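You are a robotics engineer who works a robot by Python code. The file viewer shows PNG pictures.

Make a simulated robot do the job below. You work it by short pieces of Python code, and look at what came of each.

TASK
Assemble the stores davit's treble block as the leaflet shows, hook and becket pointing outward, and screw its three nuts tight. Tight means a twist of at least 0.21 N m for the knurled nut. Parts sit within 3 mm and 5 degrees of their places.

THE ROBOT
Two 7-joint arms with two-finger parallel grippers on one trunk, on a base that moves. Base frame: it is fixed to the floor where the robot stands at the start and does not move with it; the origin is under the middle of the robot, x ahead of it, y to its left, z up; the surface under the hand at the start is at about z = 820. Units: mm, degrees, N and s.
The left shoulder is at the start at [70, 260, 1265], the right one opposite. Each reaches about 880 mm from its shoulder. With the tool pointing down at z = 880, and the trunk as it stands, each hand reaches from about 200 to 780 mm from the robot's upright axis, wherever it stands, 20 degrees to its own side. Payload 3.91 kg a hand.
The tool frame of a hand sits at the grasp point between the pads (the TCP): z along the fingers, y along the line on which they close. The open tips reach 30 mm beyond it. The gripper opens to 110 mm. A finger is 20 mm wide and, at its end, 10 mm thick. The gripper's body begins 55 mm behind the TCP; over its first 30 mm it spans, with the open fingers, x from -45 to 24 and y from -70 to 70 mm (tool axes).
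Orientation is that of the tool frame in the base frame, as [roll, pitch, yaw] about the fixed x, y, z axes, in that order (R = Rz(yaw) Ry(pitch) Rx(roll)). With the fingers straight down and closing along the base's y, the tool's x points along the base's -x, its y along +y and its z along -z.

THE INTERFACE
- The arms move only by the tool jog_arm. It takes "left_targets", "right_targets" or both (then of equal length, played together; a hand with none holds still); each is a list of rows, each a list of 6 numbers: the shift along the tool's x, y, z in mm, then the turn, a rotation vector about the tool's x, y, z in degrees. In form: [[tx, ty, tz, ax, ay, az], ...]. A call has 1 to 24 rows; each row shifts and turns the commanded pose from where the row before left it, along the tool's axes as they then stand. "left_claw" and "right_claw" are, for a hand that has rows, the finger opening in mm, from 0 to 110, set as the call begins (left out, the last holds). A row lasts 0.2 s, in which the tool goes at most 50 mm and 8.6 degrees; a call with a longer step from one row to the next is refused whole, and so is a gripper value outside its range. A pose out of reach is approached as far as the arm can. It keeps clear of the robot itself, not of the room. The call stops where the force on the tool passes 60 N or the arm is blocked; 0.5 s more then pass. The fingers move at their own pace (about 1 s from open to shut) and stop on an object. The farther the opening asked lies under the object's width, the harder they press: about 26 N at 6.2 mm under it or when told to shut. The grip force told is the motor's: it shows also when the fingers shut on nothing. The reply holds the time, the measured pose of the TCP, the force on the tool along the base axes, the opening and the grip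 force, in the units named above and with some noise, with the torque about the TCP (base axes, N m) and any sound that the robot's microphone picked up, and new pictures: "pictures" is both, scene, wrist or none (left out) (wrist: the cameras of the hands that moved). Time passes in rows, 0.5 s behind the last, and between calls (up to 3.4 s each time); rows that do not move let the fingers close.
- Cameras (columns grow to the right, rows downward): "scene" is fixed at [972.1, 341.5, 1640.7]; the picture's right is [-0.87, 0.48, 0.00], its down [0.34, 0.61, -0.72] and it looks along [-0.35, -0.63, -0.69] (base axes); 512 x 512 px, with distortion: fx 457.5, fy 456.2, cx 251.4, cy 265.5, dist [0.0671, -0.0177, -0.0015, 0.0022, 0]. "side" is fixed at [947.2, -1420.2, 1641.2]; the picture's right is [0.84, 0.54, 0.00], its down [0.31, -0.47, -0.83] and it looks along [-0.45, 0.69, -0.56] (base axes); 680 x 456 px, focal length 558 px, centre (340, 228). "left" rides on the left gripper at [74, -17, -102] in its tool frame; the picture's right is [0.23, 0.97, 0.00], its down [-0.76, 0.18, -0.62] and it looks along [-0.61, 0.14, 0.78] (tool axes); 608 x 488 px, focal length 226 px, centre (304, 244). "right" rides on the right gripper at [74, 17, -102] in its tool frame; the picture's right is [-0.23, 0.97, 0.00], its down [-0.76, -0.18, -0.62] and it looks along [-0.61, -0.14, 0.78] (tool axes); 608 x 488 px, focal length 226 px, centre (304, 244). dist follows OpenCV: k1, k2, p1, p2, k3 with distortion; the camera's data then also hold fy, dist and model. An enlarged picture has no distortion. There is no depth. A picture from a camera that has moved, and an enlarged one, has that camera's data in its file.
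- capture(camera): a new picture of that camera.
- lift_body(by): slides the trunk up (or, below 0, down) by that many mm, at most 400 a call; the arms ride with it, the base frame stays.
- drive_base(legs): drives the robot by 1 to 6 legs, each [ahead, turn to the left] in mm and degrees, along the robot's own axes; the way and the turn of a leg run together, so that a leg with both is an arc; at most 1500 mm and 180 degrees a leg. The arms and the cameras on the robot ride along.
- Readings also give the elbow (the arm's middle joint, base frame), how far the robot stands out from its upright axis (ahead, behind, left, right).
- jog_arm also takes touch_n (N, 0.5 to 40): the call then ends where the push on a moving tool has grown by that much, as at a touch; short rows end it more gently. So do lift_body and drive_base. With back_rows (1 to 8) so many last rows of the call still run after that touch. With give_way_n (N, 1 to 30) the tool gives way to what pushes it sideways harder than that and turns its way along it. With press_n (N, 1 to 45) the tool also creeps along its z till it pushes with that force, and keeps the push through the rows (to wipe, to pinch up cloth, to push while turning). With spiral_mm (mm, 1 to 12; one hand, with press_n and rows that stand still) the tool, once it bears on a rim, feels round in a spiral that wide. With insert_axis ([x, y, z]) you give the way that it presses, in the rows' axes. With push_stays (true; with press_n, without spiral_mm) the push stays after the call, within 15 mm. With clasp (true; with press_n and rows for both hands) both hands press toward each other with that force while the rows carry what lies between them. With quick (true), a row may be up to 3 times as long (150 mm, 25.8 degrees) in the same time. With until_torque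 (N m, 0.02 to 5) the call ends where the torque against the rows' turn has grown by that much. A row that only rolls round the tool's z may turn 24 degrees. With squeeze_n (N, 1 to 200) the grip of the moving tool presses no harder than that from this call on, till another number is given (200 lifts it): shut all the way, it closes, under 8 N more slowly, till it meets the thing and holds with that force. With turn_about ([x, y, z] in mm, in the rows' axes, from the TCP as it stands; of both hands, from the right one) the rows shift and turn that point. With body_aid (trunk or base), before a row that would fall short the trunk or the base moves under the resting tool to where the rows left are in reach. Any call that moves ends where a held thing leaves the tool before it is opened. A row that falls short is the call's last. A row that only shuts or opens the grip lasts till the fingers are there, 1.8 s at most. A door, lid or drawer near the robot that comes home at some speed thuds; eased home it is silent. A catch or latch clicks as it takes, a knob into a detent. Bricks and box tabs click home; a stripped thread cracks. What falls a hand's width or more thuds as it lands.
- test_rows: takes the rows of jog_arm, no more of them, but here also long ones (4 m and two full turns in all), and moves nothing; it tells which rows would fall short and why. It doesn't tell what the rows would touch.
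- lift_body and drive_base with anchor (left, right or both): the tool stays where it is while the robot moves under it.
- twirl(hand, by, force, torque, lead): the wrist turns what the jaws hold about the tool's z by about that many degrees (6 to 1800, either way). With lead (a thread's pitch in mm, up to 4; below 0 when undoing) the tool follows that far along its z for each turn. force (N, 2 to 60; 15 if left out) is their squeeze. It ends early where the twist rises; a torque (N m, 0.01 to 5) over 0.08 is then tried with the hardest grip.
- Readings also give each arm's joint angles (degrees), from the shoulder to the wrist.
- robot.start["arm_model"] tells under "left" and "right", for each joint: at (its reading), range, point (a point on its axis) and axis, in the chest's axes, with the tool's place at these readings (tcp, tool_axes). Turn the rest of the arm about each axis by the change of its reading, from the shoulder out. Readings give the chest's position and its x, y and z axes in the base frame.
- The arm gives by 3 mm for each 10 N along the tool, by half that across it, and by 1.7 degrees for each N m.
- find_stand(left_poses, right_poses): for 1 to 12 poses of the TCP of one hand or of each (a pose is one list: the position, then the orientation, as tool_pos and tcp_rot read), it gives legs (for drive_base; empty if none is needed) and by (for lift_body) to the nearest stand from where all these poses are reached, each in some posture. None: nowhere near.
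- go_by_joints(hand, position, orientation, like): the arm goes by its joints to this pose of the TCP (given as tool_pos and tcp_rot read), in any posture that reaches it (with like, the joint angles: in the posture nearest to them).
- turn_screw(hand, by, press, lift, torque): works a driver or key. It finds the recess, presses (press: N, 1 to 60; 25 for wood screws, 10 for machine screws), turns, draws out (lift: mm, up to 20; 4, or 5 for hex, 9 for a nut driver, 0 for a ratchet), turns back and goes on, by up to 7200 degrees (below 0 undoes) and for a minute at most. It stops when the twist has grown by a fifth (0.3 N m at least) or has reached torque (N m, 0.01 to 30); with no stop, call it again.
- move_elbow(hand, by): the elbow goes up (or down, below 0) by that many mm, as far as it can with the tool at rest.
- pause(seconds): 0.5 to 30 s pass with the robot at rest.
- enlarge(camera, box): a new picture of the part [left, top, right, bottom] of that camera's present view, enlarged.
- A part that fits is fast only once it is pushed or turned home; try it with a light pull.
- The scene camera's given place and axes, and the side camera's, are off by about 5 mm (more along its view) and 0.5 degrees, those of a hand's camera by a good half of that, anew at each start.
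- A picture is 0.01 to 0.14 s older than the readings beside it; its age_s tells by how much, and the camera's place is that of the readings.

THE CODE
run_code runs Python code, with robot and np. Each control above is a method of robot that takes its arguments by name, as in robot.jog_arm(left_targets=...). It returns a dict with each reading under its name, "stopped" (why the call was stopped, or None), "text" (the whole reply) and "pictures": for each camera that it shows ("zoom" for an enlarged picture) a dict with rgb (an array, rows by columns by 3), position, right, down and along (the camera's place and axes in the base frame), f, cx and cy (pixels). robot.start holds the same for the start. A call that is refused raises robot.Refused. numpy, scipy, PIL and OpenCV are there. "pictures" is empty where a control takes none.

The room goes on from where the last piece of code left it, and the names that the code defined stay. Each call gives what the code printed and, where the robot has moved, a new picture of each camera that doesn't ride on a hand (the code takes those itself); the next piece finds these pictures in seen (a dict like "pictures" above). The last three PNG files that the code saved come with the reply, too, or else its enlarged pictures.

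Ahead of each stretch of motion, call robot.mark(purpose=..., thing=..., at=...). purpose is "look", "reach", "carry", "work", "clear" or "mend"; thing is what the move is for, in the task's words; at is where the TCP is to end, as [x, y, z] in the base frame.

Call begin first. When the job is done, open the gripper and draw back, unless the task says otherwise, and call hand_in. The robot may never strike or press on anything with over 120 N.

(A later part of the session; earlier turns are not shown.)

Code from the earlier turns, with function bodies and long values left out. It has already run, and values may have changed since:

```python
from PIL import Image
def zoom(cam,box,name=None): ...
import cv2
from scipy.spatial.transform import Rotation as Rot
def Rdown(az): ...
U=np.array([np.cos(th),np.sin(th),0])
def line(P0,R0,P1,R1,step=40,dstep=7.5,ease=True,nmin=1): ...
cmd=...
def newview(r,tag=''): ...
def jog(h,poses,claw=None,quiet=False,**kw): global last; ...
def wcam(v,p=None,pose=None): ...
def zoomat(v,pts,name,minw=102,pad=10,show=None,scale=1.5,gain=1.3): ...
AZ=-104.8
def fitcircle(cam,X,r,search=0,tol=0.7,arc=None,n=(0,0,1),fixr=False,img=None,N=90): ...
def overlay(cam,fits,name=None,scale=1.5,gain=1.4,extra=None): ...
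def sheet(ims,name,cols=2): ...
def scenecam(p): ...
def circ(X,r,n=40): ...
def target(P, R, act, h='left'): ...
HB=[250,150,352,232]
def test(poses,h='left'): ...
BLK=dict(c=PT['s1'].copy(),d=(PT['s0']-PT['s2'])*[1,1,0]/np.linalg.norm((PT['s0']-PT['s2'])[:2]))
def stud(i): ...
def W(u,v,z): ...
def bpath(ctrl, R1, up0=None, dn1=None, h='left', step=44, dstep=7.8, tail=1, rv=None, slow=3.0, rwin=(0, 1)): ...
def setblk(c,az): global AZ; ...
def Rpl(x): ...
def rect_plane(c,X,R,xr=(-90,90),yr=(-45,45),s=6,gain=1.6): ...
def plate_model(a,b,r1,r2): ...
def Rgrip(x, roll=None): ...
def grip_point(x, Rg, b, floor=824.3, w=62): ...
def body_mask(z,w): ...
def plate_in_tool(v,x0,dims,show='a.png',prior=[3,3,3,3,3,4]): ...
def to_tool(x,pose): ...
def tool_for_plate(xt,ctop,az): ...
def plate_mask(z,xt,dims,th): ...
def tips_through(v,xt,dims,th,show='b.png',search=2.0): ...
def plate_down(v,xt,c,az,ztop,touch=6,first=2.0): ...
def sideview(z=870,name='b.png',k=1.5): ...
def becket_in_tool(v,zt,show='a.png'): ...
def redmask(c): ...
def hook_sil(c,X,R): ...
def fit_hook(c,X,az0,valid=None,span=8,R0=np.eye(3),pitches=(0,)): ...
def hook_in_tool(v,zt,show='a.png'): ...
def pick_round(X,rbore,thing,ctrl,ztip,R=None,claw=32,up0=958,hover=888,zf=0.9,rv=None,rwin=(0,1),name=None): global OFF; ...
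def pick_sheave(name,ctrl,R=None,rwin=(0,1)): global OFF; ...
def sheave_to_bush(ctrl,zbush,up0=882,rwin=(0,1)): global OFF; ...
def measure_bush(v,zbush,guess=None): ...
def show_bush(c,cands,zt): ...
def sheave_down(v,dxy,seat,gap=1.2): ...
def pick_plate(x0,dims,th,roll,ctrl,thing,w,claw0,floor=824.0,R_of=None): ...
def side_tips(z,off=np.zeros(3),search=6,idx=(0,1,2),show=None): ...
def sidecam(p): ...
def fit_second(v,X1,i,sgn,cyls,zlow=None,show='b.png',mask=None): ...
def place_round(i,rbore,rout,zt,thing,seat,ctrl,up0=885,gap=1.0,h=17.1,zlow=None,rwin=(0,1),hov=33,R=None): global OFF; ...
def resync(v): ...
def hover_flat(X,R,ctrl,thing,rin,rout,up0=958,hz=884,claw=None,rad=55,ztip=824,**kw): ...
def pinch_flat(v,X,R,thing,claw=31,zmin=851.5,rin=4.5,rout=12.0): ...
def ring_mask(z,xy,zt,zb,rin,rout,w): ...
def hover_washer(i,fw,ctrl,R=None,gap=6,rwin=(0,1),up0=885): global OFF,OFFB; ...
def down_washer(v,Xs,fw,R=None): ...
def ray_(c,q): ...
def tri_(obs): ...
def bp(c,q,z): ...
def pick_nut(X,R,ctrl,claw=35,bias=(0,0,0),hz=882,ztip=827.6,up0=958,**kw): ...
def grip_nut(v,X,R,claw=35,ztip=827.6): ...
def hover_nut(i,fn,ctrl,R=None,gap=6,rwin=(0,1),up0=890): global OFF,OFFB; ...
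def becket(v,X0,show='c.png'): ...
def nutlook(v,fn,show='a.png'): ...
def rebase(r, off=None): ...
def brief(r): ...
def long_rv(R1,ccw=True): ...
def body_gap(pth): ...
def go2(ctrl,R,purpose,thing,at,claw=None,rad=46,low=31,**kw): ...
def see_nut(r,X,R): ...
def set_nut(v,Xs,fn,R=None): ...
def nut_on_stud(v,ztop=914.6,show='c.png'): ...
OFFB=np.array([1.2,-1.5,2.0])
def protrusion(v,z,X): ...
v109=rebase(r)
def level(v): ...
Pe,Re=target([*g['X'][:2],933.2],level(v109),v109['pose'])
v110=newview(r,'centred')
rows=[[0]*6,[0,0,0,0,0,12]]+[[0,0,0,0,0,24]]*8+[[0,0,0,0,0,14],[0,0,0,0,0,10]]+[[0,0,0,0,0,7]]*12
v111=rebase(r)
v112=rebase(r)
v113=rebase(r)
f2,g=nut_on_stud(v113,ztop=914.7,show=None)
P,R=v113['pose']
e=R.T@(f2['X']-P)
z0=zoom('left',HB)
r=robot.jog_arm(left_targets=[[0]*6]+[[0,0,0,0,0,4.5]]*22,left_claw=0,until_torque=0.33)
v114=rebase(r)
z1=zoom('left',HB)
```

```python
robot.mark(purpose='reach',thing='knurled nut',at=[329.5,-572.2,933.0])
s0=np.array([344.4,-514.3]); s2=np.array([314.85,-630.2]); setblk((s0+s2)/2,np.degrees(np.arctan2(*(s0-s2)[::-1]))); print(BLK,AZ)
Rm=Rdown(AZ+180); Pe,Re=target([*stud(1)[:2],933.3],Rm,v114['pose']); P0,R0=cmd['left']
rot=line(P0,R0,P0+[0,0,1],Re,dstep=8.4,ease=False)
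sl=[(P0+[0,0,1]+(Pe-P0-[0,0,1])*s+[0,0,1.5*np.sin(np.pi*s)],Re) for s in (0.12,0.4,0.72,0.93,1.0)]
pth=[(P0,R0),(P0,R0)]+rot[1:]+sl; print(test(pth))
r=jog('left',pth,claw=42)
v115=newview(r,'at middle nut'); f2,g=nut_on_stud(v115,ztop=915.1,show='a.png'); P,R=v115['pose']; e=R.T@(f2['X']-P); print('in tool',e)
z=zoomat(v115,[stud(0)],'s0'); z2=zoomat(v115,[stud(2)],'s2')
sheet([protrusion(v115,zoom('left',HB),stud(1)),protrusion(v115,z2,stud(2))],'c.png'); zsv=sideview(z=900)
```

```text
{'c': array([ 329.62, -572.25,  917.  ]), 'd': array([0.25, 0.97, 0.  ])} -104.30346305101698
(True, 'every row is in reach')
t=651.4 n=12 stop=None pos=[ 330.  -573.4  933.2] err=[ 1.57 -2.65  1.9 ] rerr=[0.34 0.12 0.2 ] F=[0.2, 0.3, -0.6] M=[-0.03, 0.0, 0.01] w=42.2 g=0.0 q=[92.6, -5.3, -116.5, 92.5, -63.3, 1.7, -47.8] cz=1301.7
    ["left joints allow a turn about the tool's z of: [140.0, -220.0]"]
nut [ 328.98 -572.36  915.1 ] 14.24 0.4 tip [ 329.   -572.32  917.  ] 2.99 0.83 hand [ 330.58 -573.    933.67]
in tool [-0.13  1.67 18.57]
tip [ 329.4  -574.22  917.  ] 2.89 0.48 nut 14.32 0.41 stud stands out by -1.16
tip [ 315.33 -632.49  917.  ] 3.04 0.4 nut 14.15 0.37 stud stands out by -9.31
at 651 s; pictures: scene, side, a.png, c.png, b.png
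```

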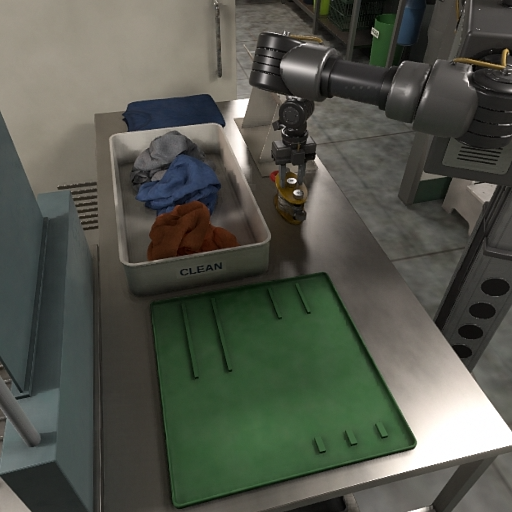

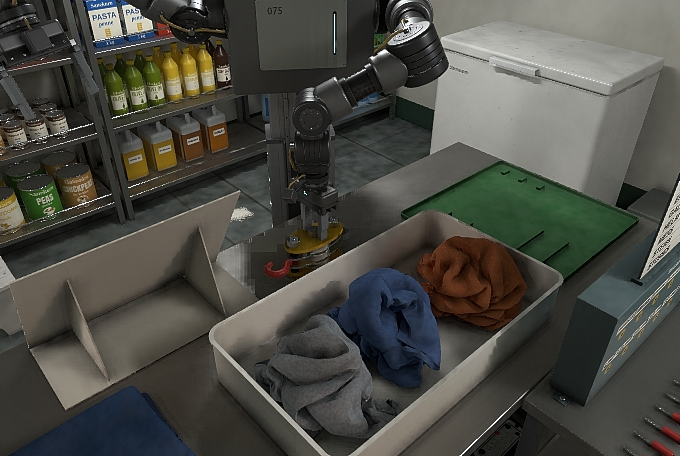

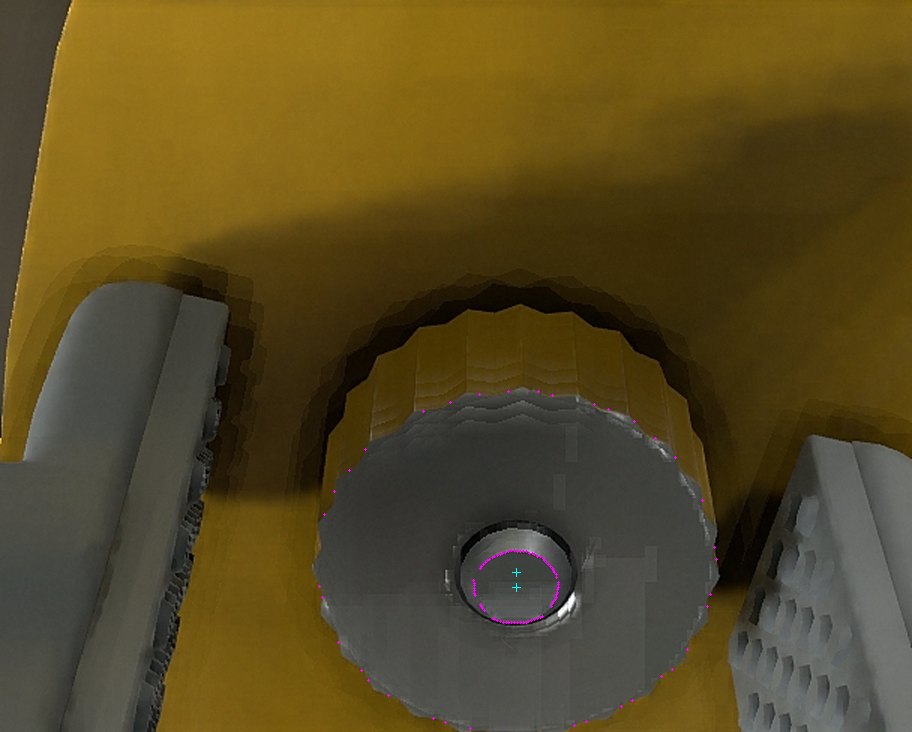

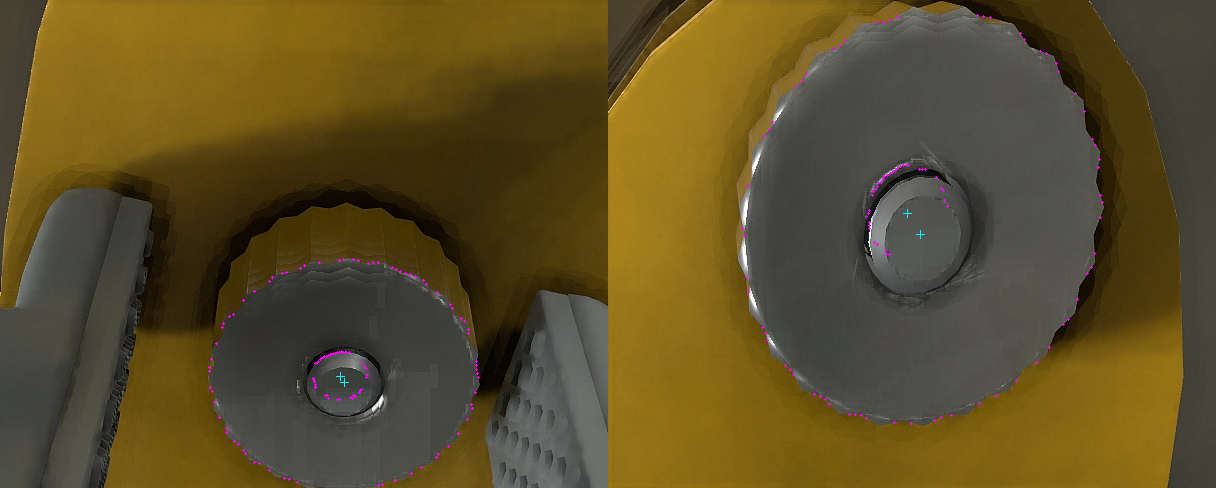

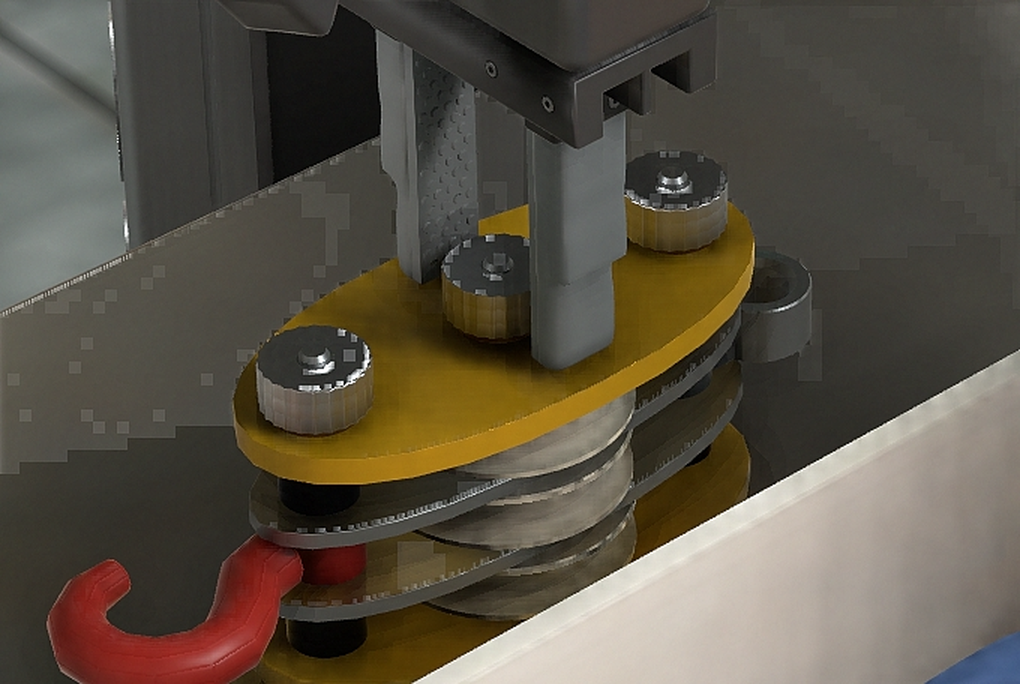

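```python
robot.mark(purpose='work',thing='knurled nut',at=[329.0,-572.3,933.0])
Pe,Re=target([*(g['X'][:2]+0.15*(v115['pose'][0]-g['X'])[:2]),933.2],level(v115),v115['pose'])
r=jog('left',line(*cmd['left'],Pe,Re,nmin=1,ease=False),claw=34); v116=newview(r,'centred'); z0=zoom('left',HB)
r=robot.jog_arm(left_targets=[[0]*6]+[[0,0,0,0,0,3]]*4,left_claw=0,until_torque=0.42); last=r; brief(r)
v117=rebase(r); z1=zoom('left',HB); v117['z']['held']=z1
print('turned',np.degrees(Rot.from_matrix(v116['pose'][1].T@v117['pose'][1]).as_rotvec())); sheet([overlay(wcam(v116,z0),[],None,1,1.6),overlay(wcam(v117,z1),[],None,1,1.6)],'a.png'); zsv=sideview(z=900)
```

```text
t=652.1 n=1 stop=None pos=[ 327.7 -571.2  933.3] err=[ 0.61 -1.03  2.47] rerr=[0.19 0.26 0.4 ] F=[0.0, -0.4, -0.4] M=[0.0, 0.01, -0.03] w=34.1 g=0.1 q=[92.5, -5.1, -116.4, 93.2, -63.0, 1.1, -47.4] cz=1301.7
    ["left joints allow a turn about the tool's z of: [140.0, -220.0]"]
time_s: 653.7
left_tool_pos: [328.0, -571.5, 933.1]
left_tcp_rot: [-179.8, -0.3, -103.9]
left_wrist_force: [1.0, 1.0, 0.7]
left_moment: [-0.03, -0.04, -0.03]
left_gripper_width: 27.0
left_finger_force: 25.6
left_joint angles: [92.5, -5.3, -116.4, 93.2, -63.2, 0.8, -47.2]
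left_elbow: [482.6, -427.0, 1303.2]
left joints allow a turn about the tool's z of: [140.0, -220.0]
stopped in row 2 (left hand): the torque grew by the amount asked; the commanded pose is now the measured one
turned [ 0.34  0.05 -0.03]
at 654 s; pictures: scene, side, a.png, b.png
```

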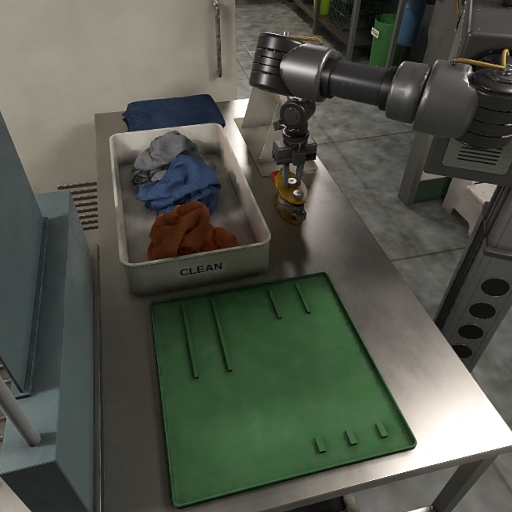

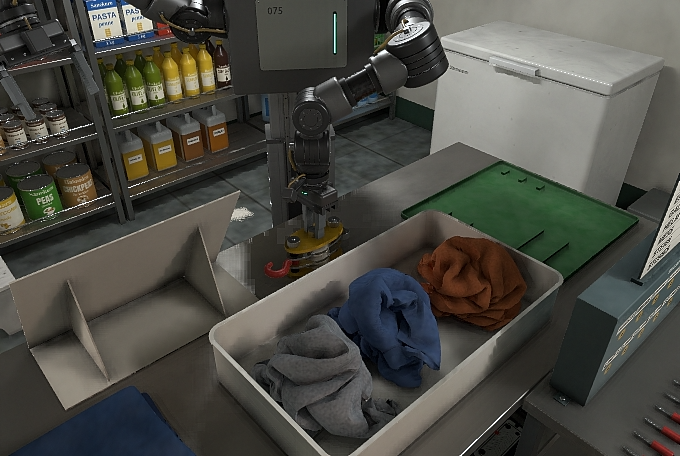

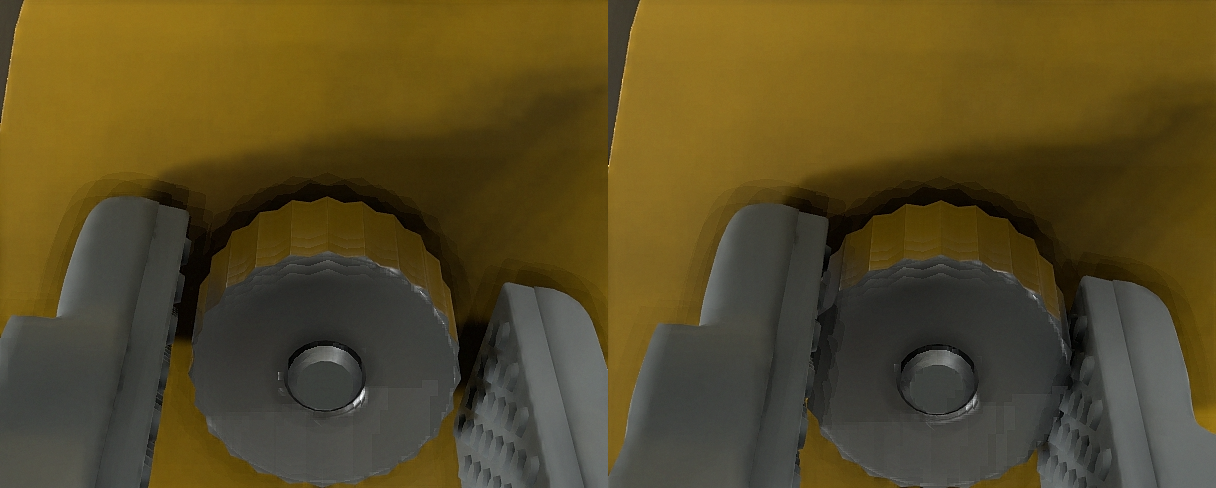

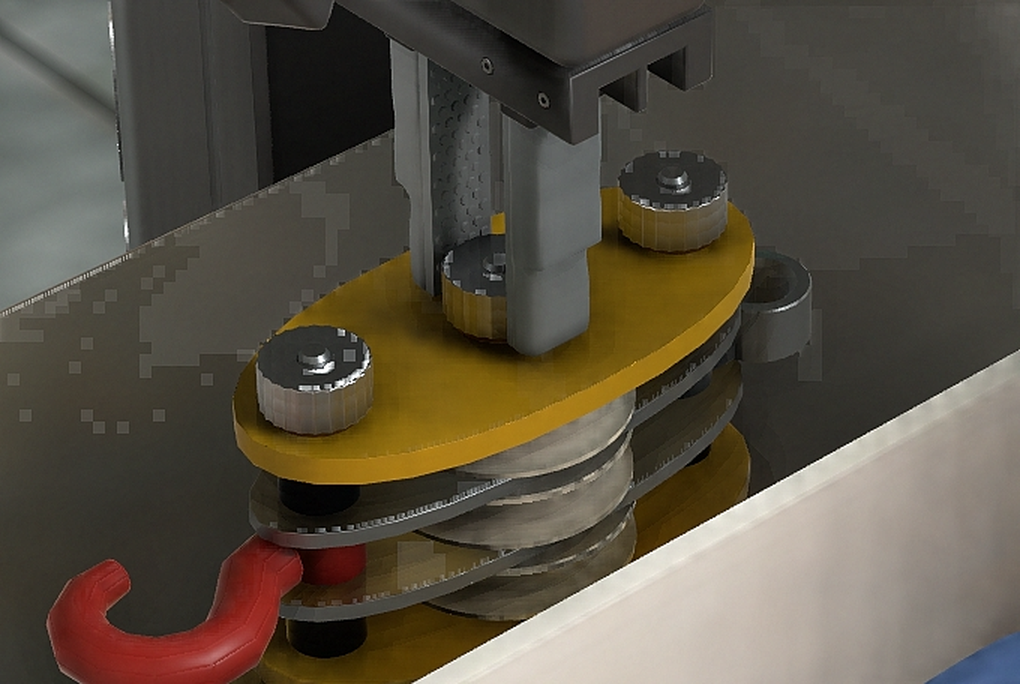

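```python
r=robot.jog_arm(left_targets=[[0,0,0,0,0,1.0],[0,0,0,0,0,1.0]]); last=r; brief(r)
v118=rebase(r); z2=zoom('left',HB)
print('turned',np.degrees(Rot.from_matrix(v117['pose'][1].T@v118['pose'][1]).as_rotvec())); sheet([overlay(wcam(v117,z1),[],None,1,1.6),overlay(wcam(v118,z2),[],None,1,1.6)],'a.png')
```

```text
time_s: 654.3
left_tool_pos: [328.0, -571.4, 933.1]
left_tcp_rot: [-179.8, -0.3, -104.5]
left_wrist_force: [1.7, -0.2, 0.3]
left_moment: [-0.02, 0.01, 0.44]
left_gripper_width: 27.1
left_finger_force: 26.3
left_joint angles: [92.5, -5.3, -116.5, 93.2, -63.2, 0.7, -47.6]
left_elbow: [482.6, -427.0, 1303.2]
left joints allow a turn about the tool's z of: [140.0, -220.0]
turned [0.08 0.02 0.55]
at 654 s; pictures: scene, side, a.png
```

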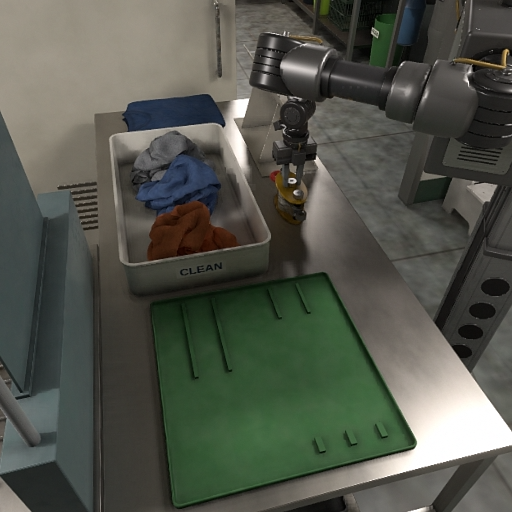

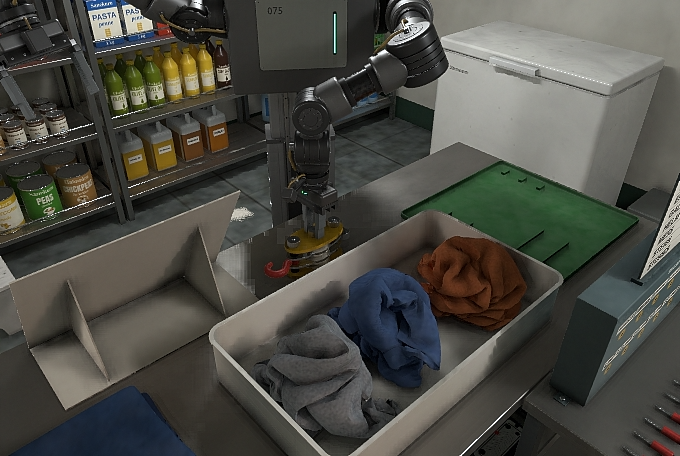

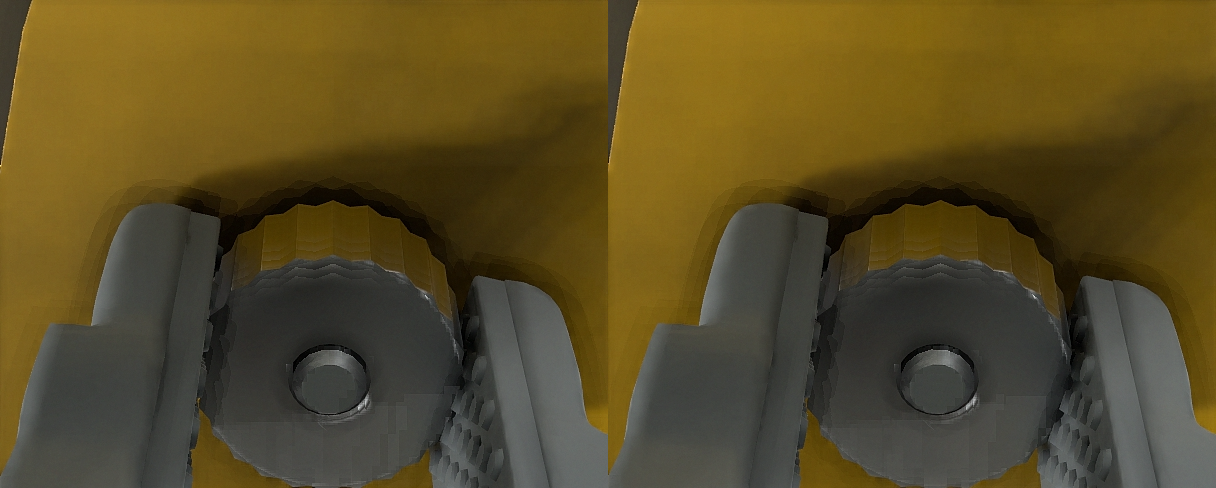

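```python
OFF=OFFB.copy(); Pend=W(435,-455,1085)
pth=bpath([W(452,-474,1020),Pend],cmd['left'][1],up0=965); pth=[pth[0]]+pth; print(len(pth),test(pth))
robot.mark(purpose='clear',thing='treble block',at=[float(x) for x in Pend])
r=jog('left',pth,claw=110)
v119=newview(r,'clear')
zsv=sideview(z=875)
z=zoomat(v119,[stud(0)+BLK['d']*50-[0,0,50],stud(2)-BLK['d']*85-[0,0,55],stud(1)+U*50,stud(1)-U*50],'all',show='a.png',gain=1.6,scale=2)
zs13=zoom('scene',[250,150,340,240]); Image.fromarray(np.clip(zs13['rgb']*1.6,0,255).astype(np.uint8)).resize((1024,1024),Image.LANCZOS).save('c.png')
```

```text
10 (True, 'every row is in reach')
t=657.0 n=9 stop=None pos=[ 314.5 -545.3 1083.3] err=[ 1.79 -1.17  0.3 ] rerr=[-0.03  0.07 -1.21] F=[0.8, -0.1, 0.0] M=[-0.02, 0.01, 0.0] w=110.0 g=0.2 q=[108.1, -1.0, -103.1, 108.1, -71.7, 12.8, -38.0] cz=1301.7
    ["left joints allow a turn about the tool's z of: [140.0, -210.0]"]
at 657 s; pictures: scene, side, b.png, a.png, c.png
```

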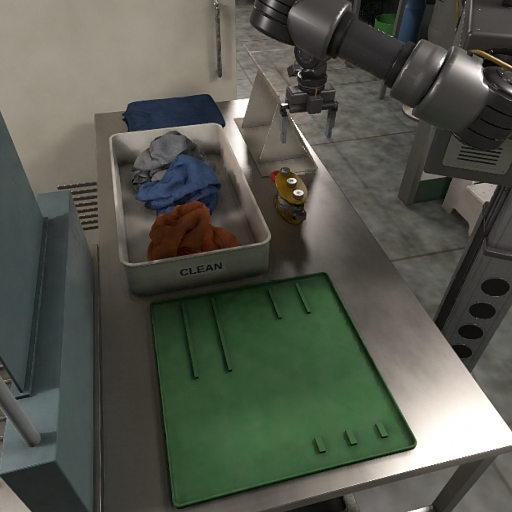

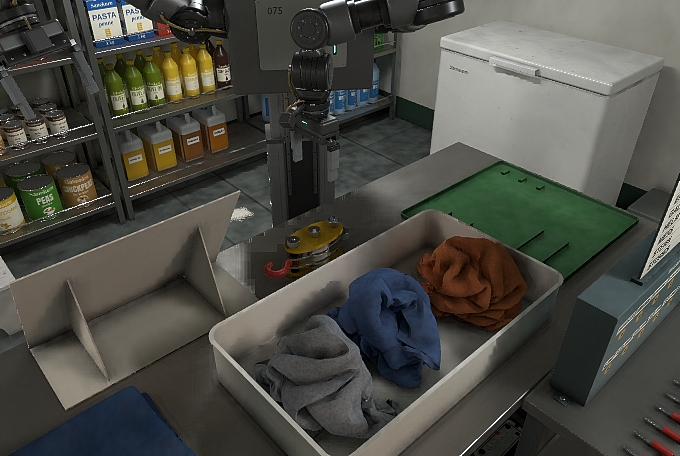

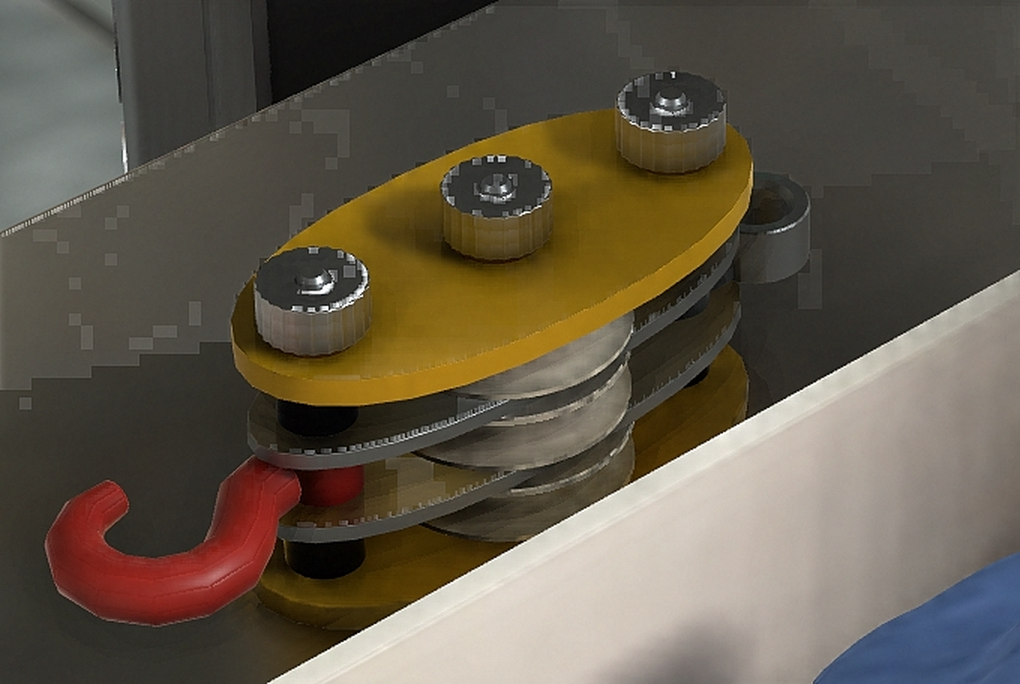

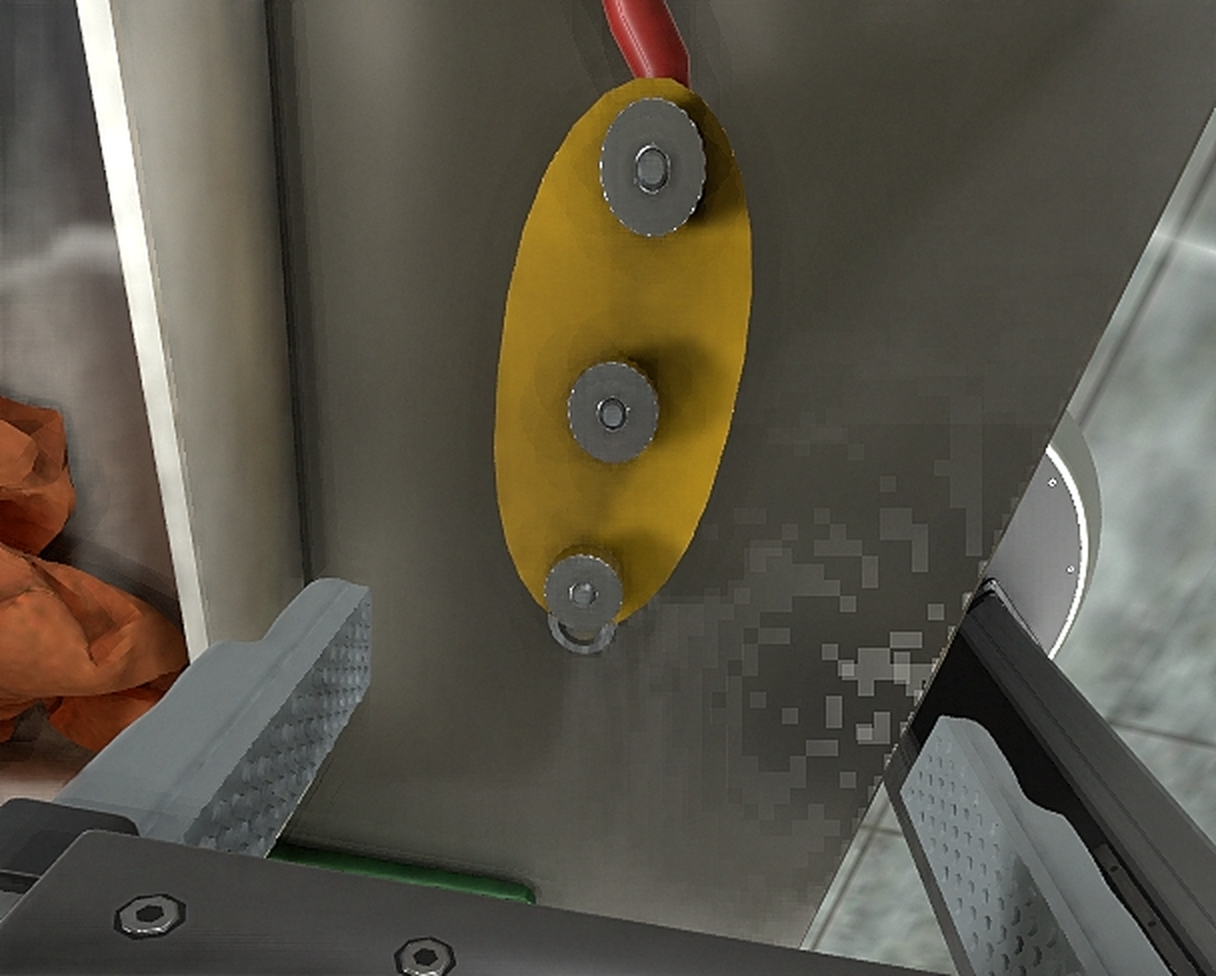

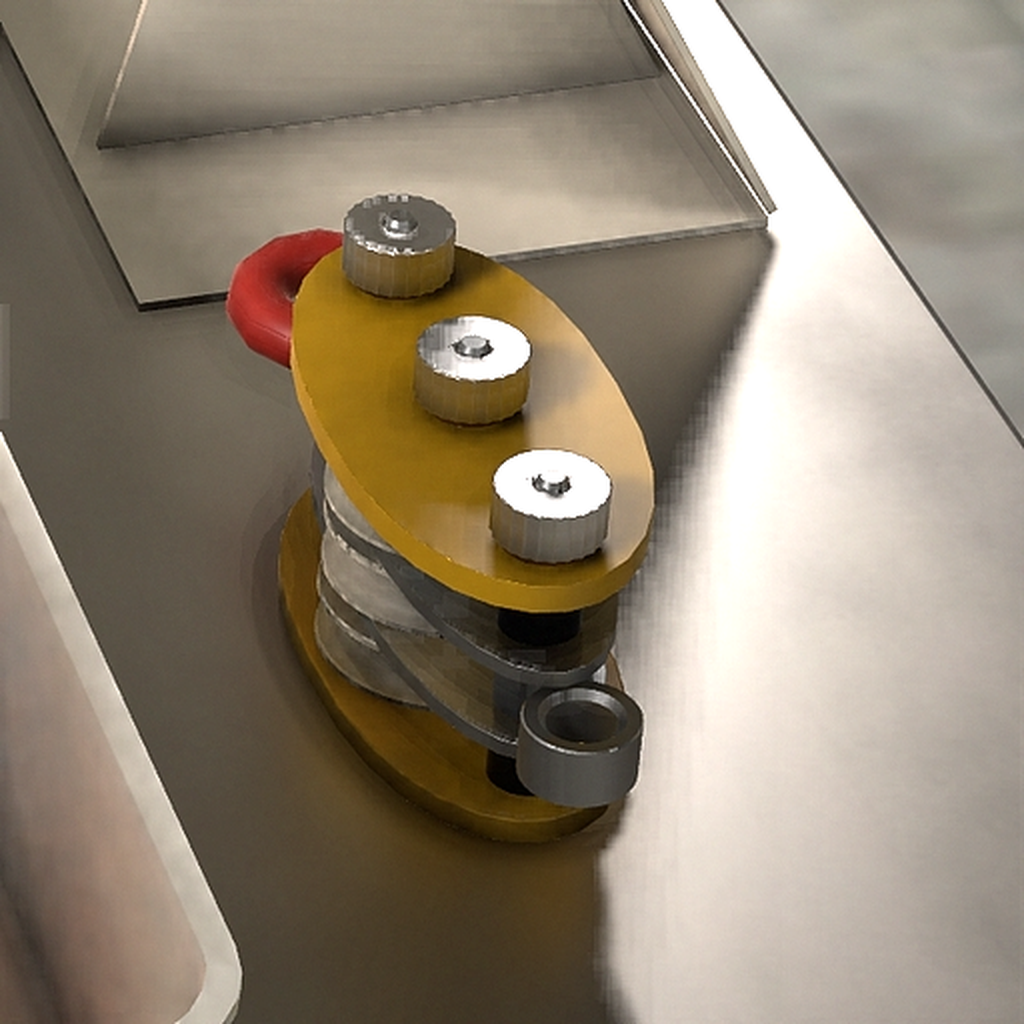

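```python
c13=scenecam(zs13); cz=wcam(v119,v119['z']['all'])
for nm,c in (('scene',c13),('wrist',cz)):
    N=[fitcircle(c,np.r_[stud(i)[:2],914.8],14.2,search=4,tol=0.8)['X'] for i in range(3)]; az=np.degrees(np.arctan2(*(N[0]-N[2])[1::-1])); print(nm,[n[:2] for n in N],'az',round(az,2))
    if nm=='scene':
        f=fitcircle(c,np.r_[(N[0]+BLK['d']*31)[:2],869],14.7,search=4,tol=0.6); d=f['X']-N[0]; print(' becket',f['X'],round(f['r'],2),round(f['frac'],2),'off axis',round(np.degrees(np.arctan2(d[1],d[0]))-az,2),'dist',np.hypot(*d[:2]))
        ims=[cv2.resize(overlay(c,[f],None,1,1.6),(608,488))]
    else: Nw,azw=N,az
a_,pt,im=fit_hook(sidecam(zsv),np.r_[stud(2)[:2]-[0.4,0.2],860.5],AZ,pitches=(-1,0,1,2,3)); print('hook off axis (side)',round(a_+180-azw,2),pt); ims.append(cv2.resize(im,(608,488)))
sheet(ims,'a.png')
pr=robot.capture(camera='right')['pictures']['right']; Image.fromarray(pr['rgb']).resize((1216,976),Image.LANCZOS).save('b.png')
s0_=robot.start['pictures']; now=robot.capture(camera='scene')['pictures']['scene']; Image.fromarray(np.hstack([s0_['scene']['rgb'],now['rgb']])).resize((1536,768),Image.LANCZOS).save('c.png')
```

```text
scene [array([ 342.64, -515.37]), array([ 327.32, -574.27]), array([ 313.09, -631.36])] az 75.71
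 becket [ 350.39 -483.41  869.  ] 14.44 0.76 off axis 0.66 dist 32.884910635483685
wrist [array([ 344.41, -513.95]), array([ 329.37, -571.95]), array([ 314.5 , -630.25])] az 75.58
hook off axis (side) 0.37 -1
at 657 s; pictures: a.png, b.png, c.png
```

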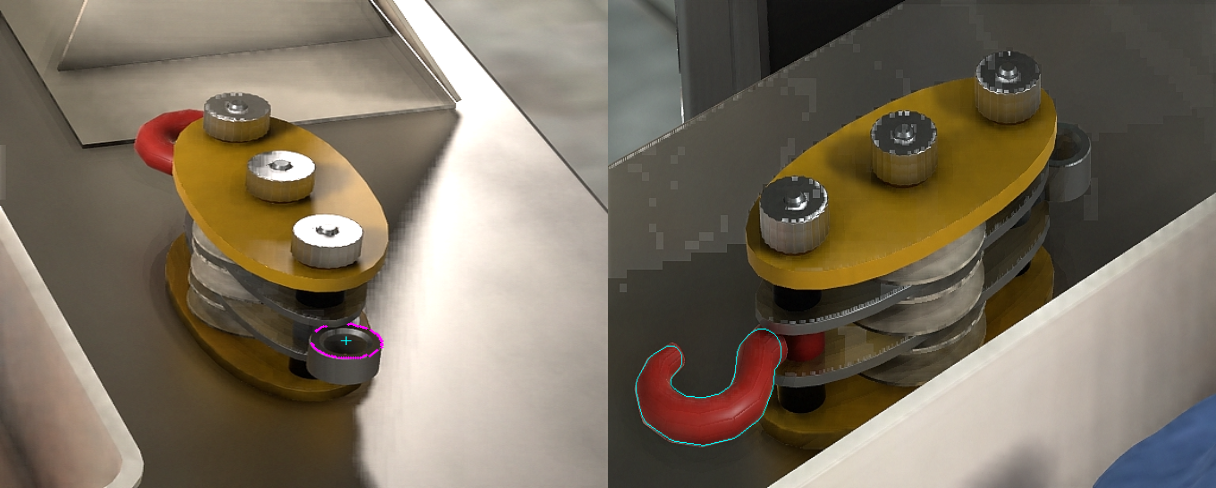

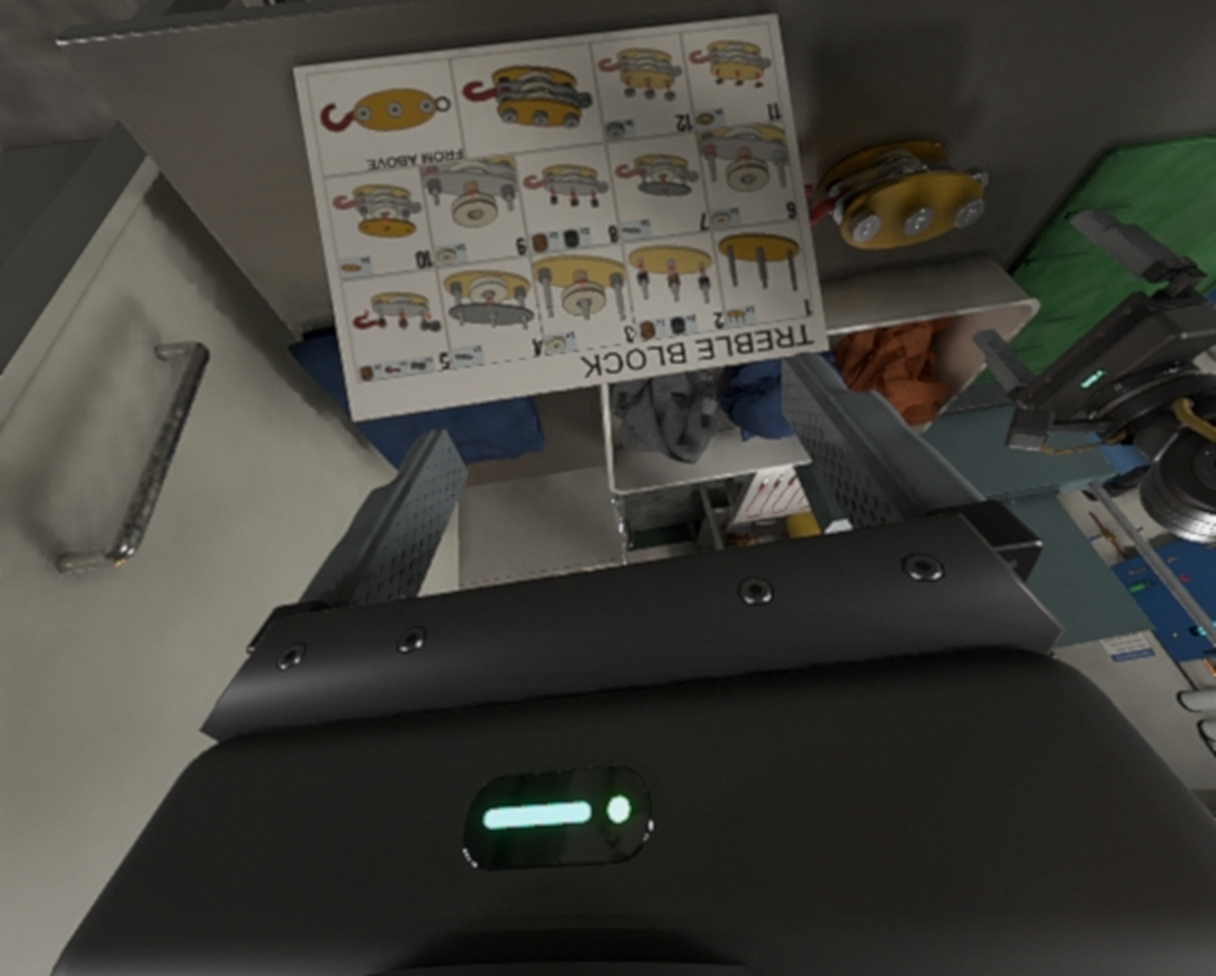

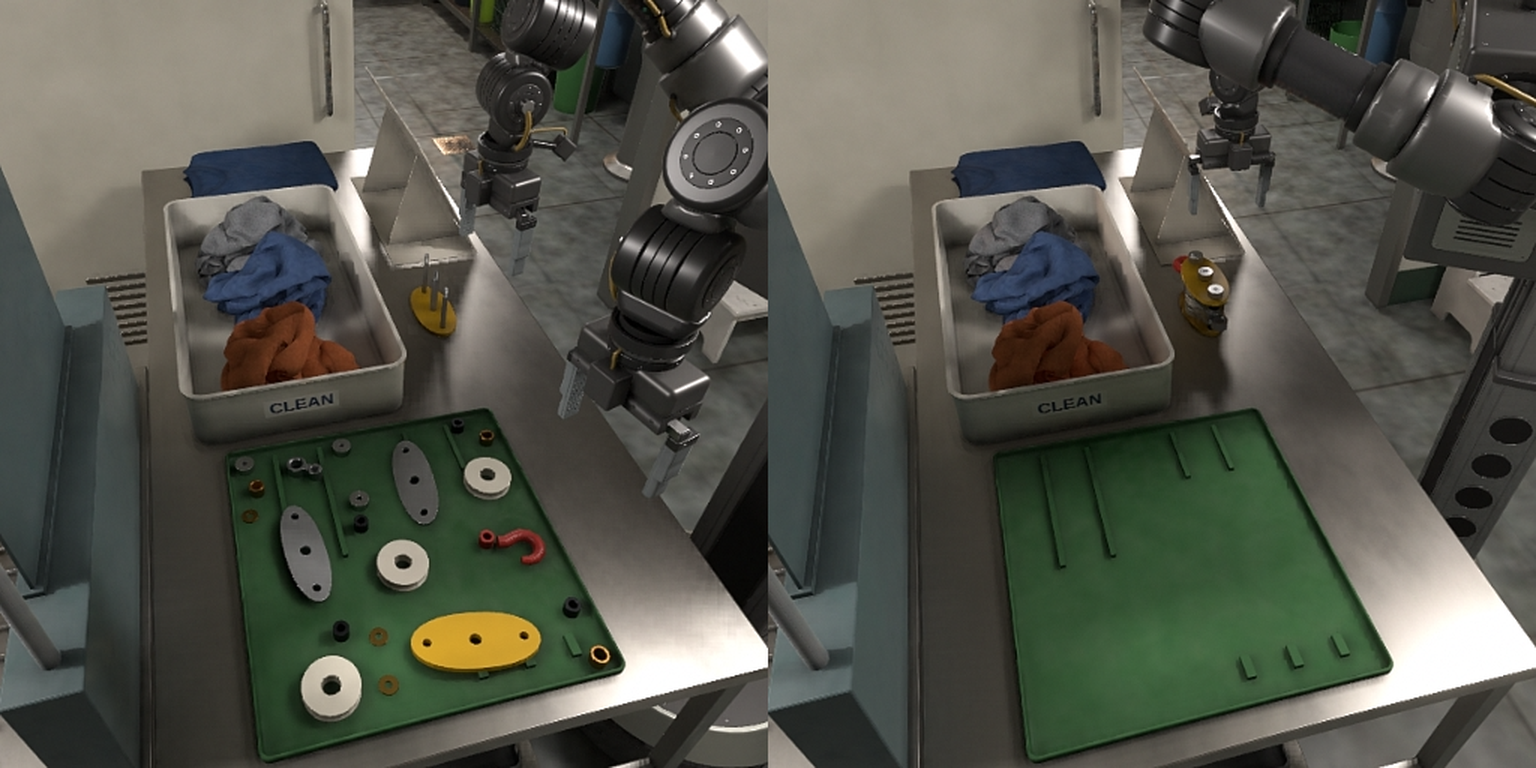

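Request:
hand_in()

```text
Handed in.
```

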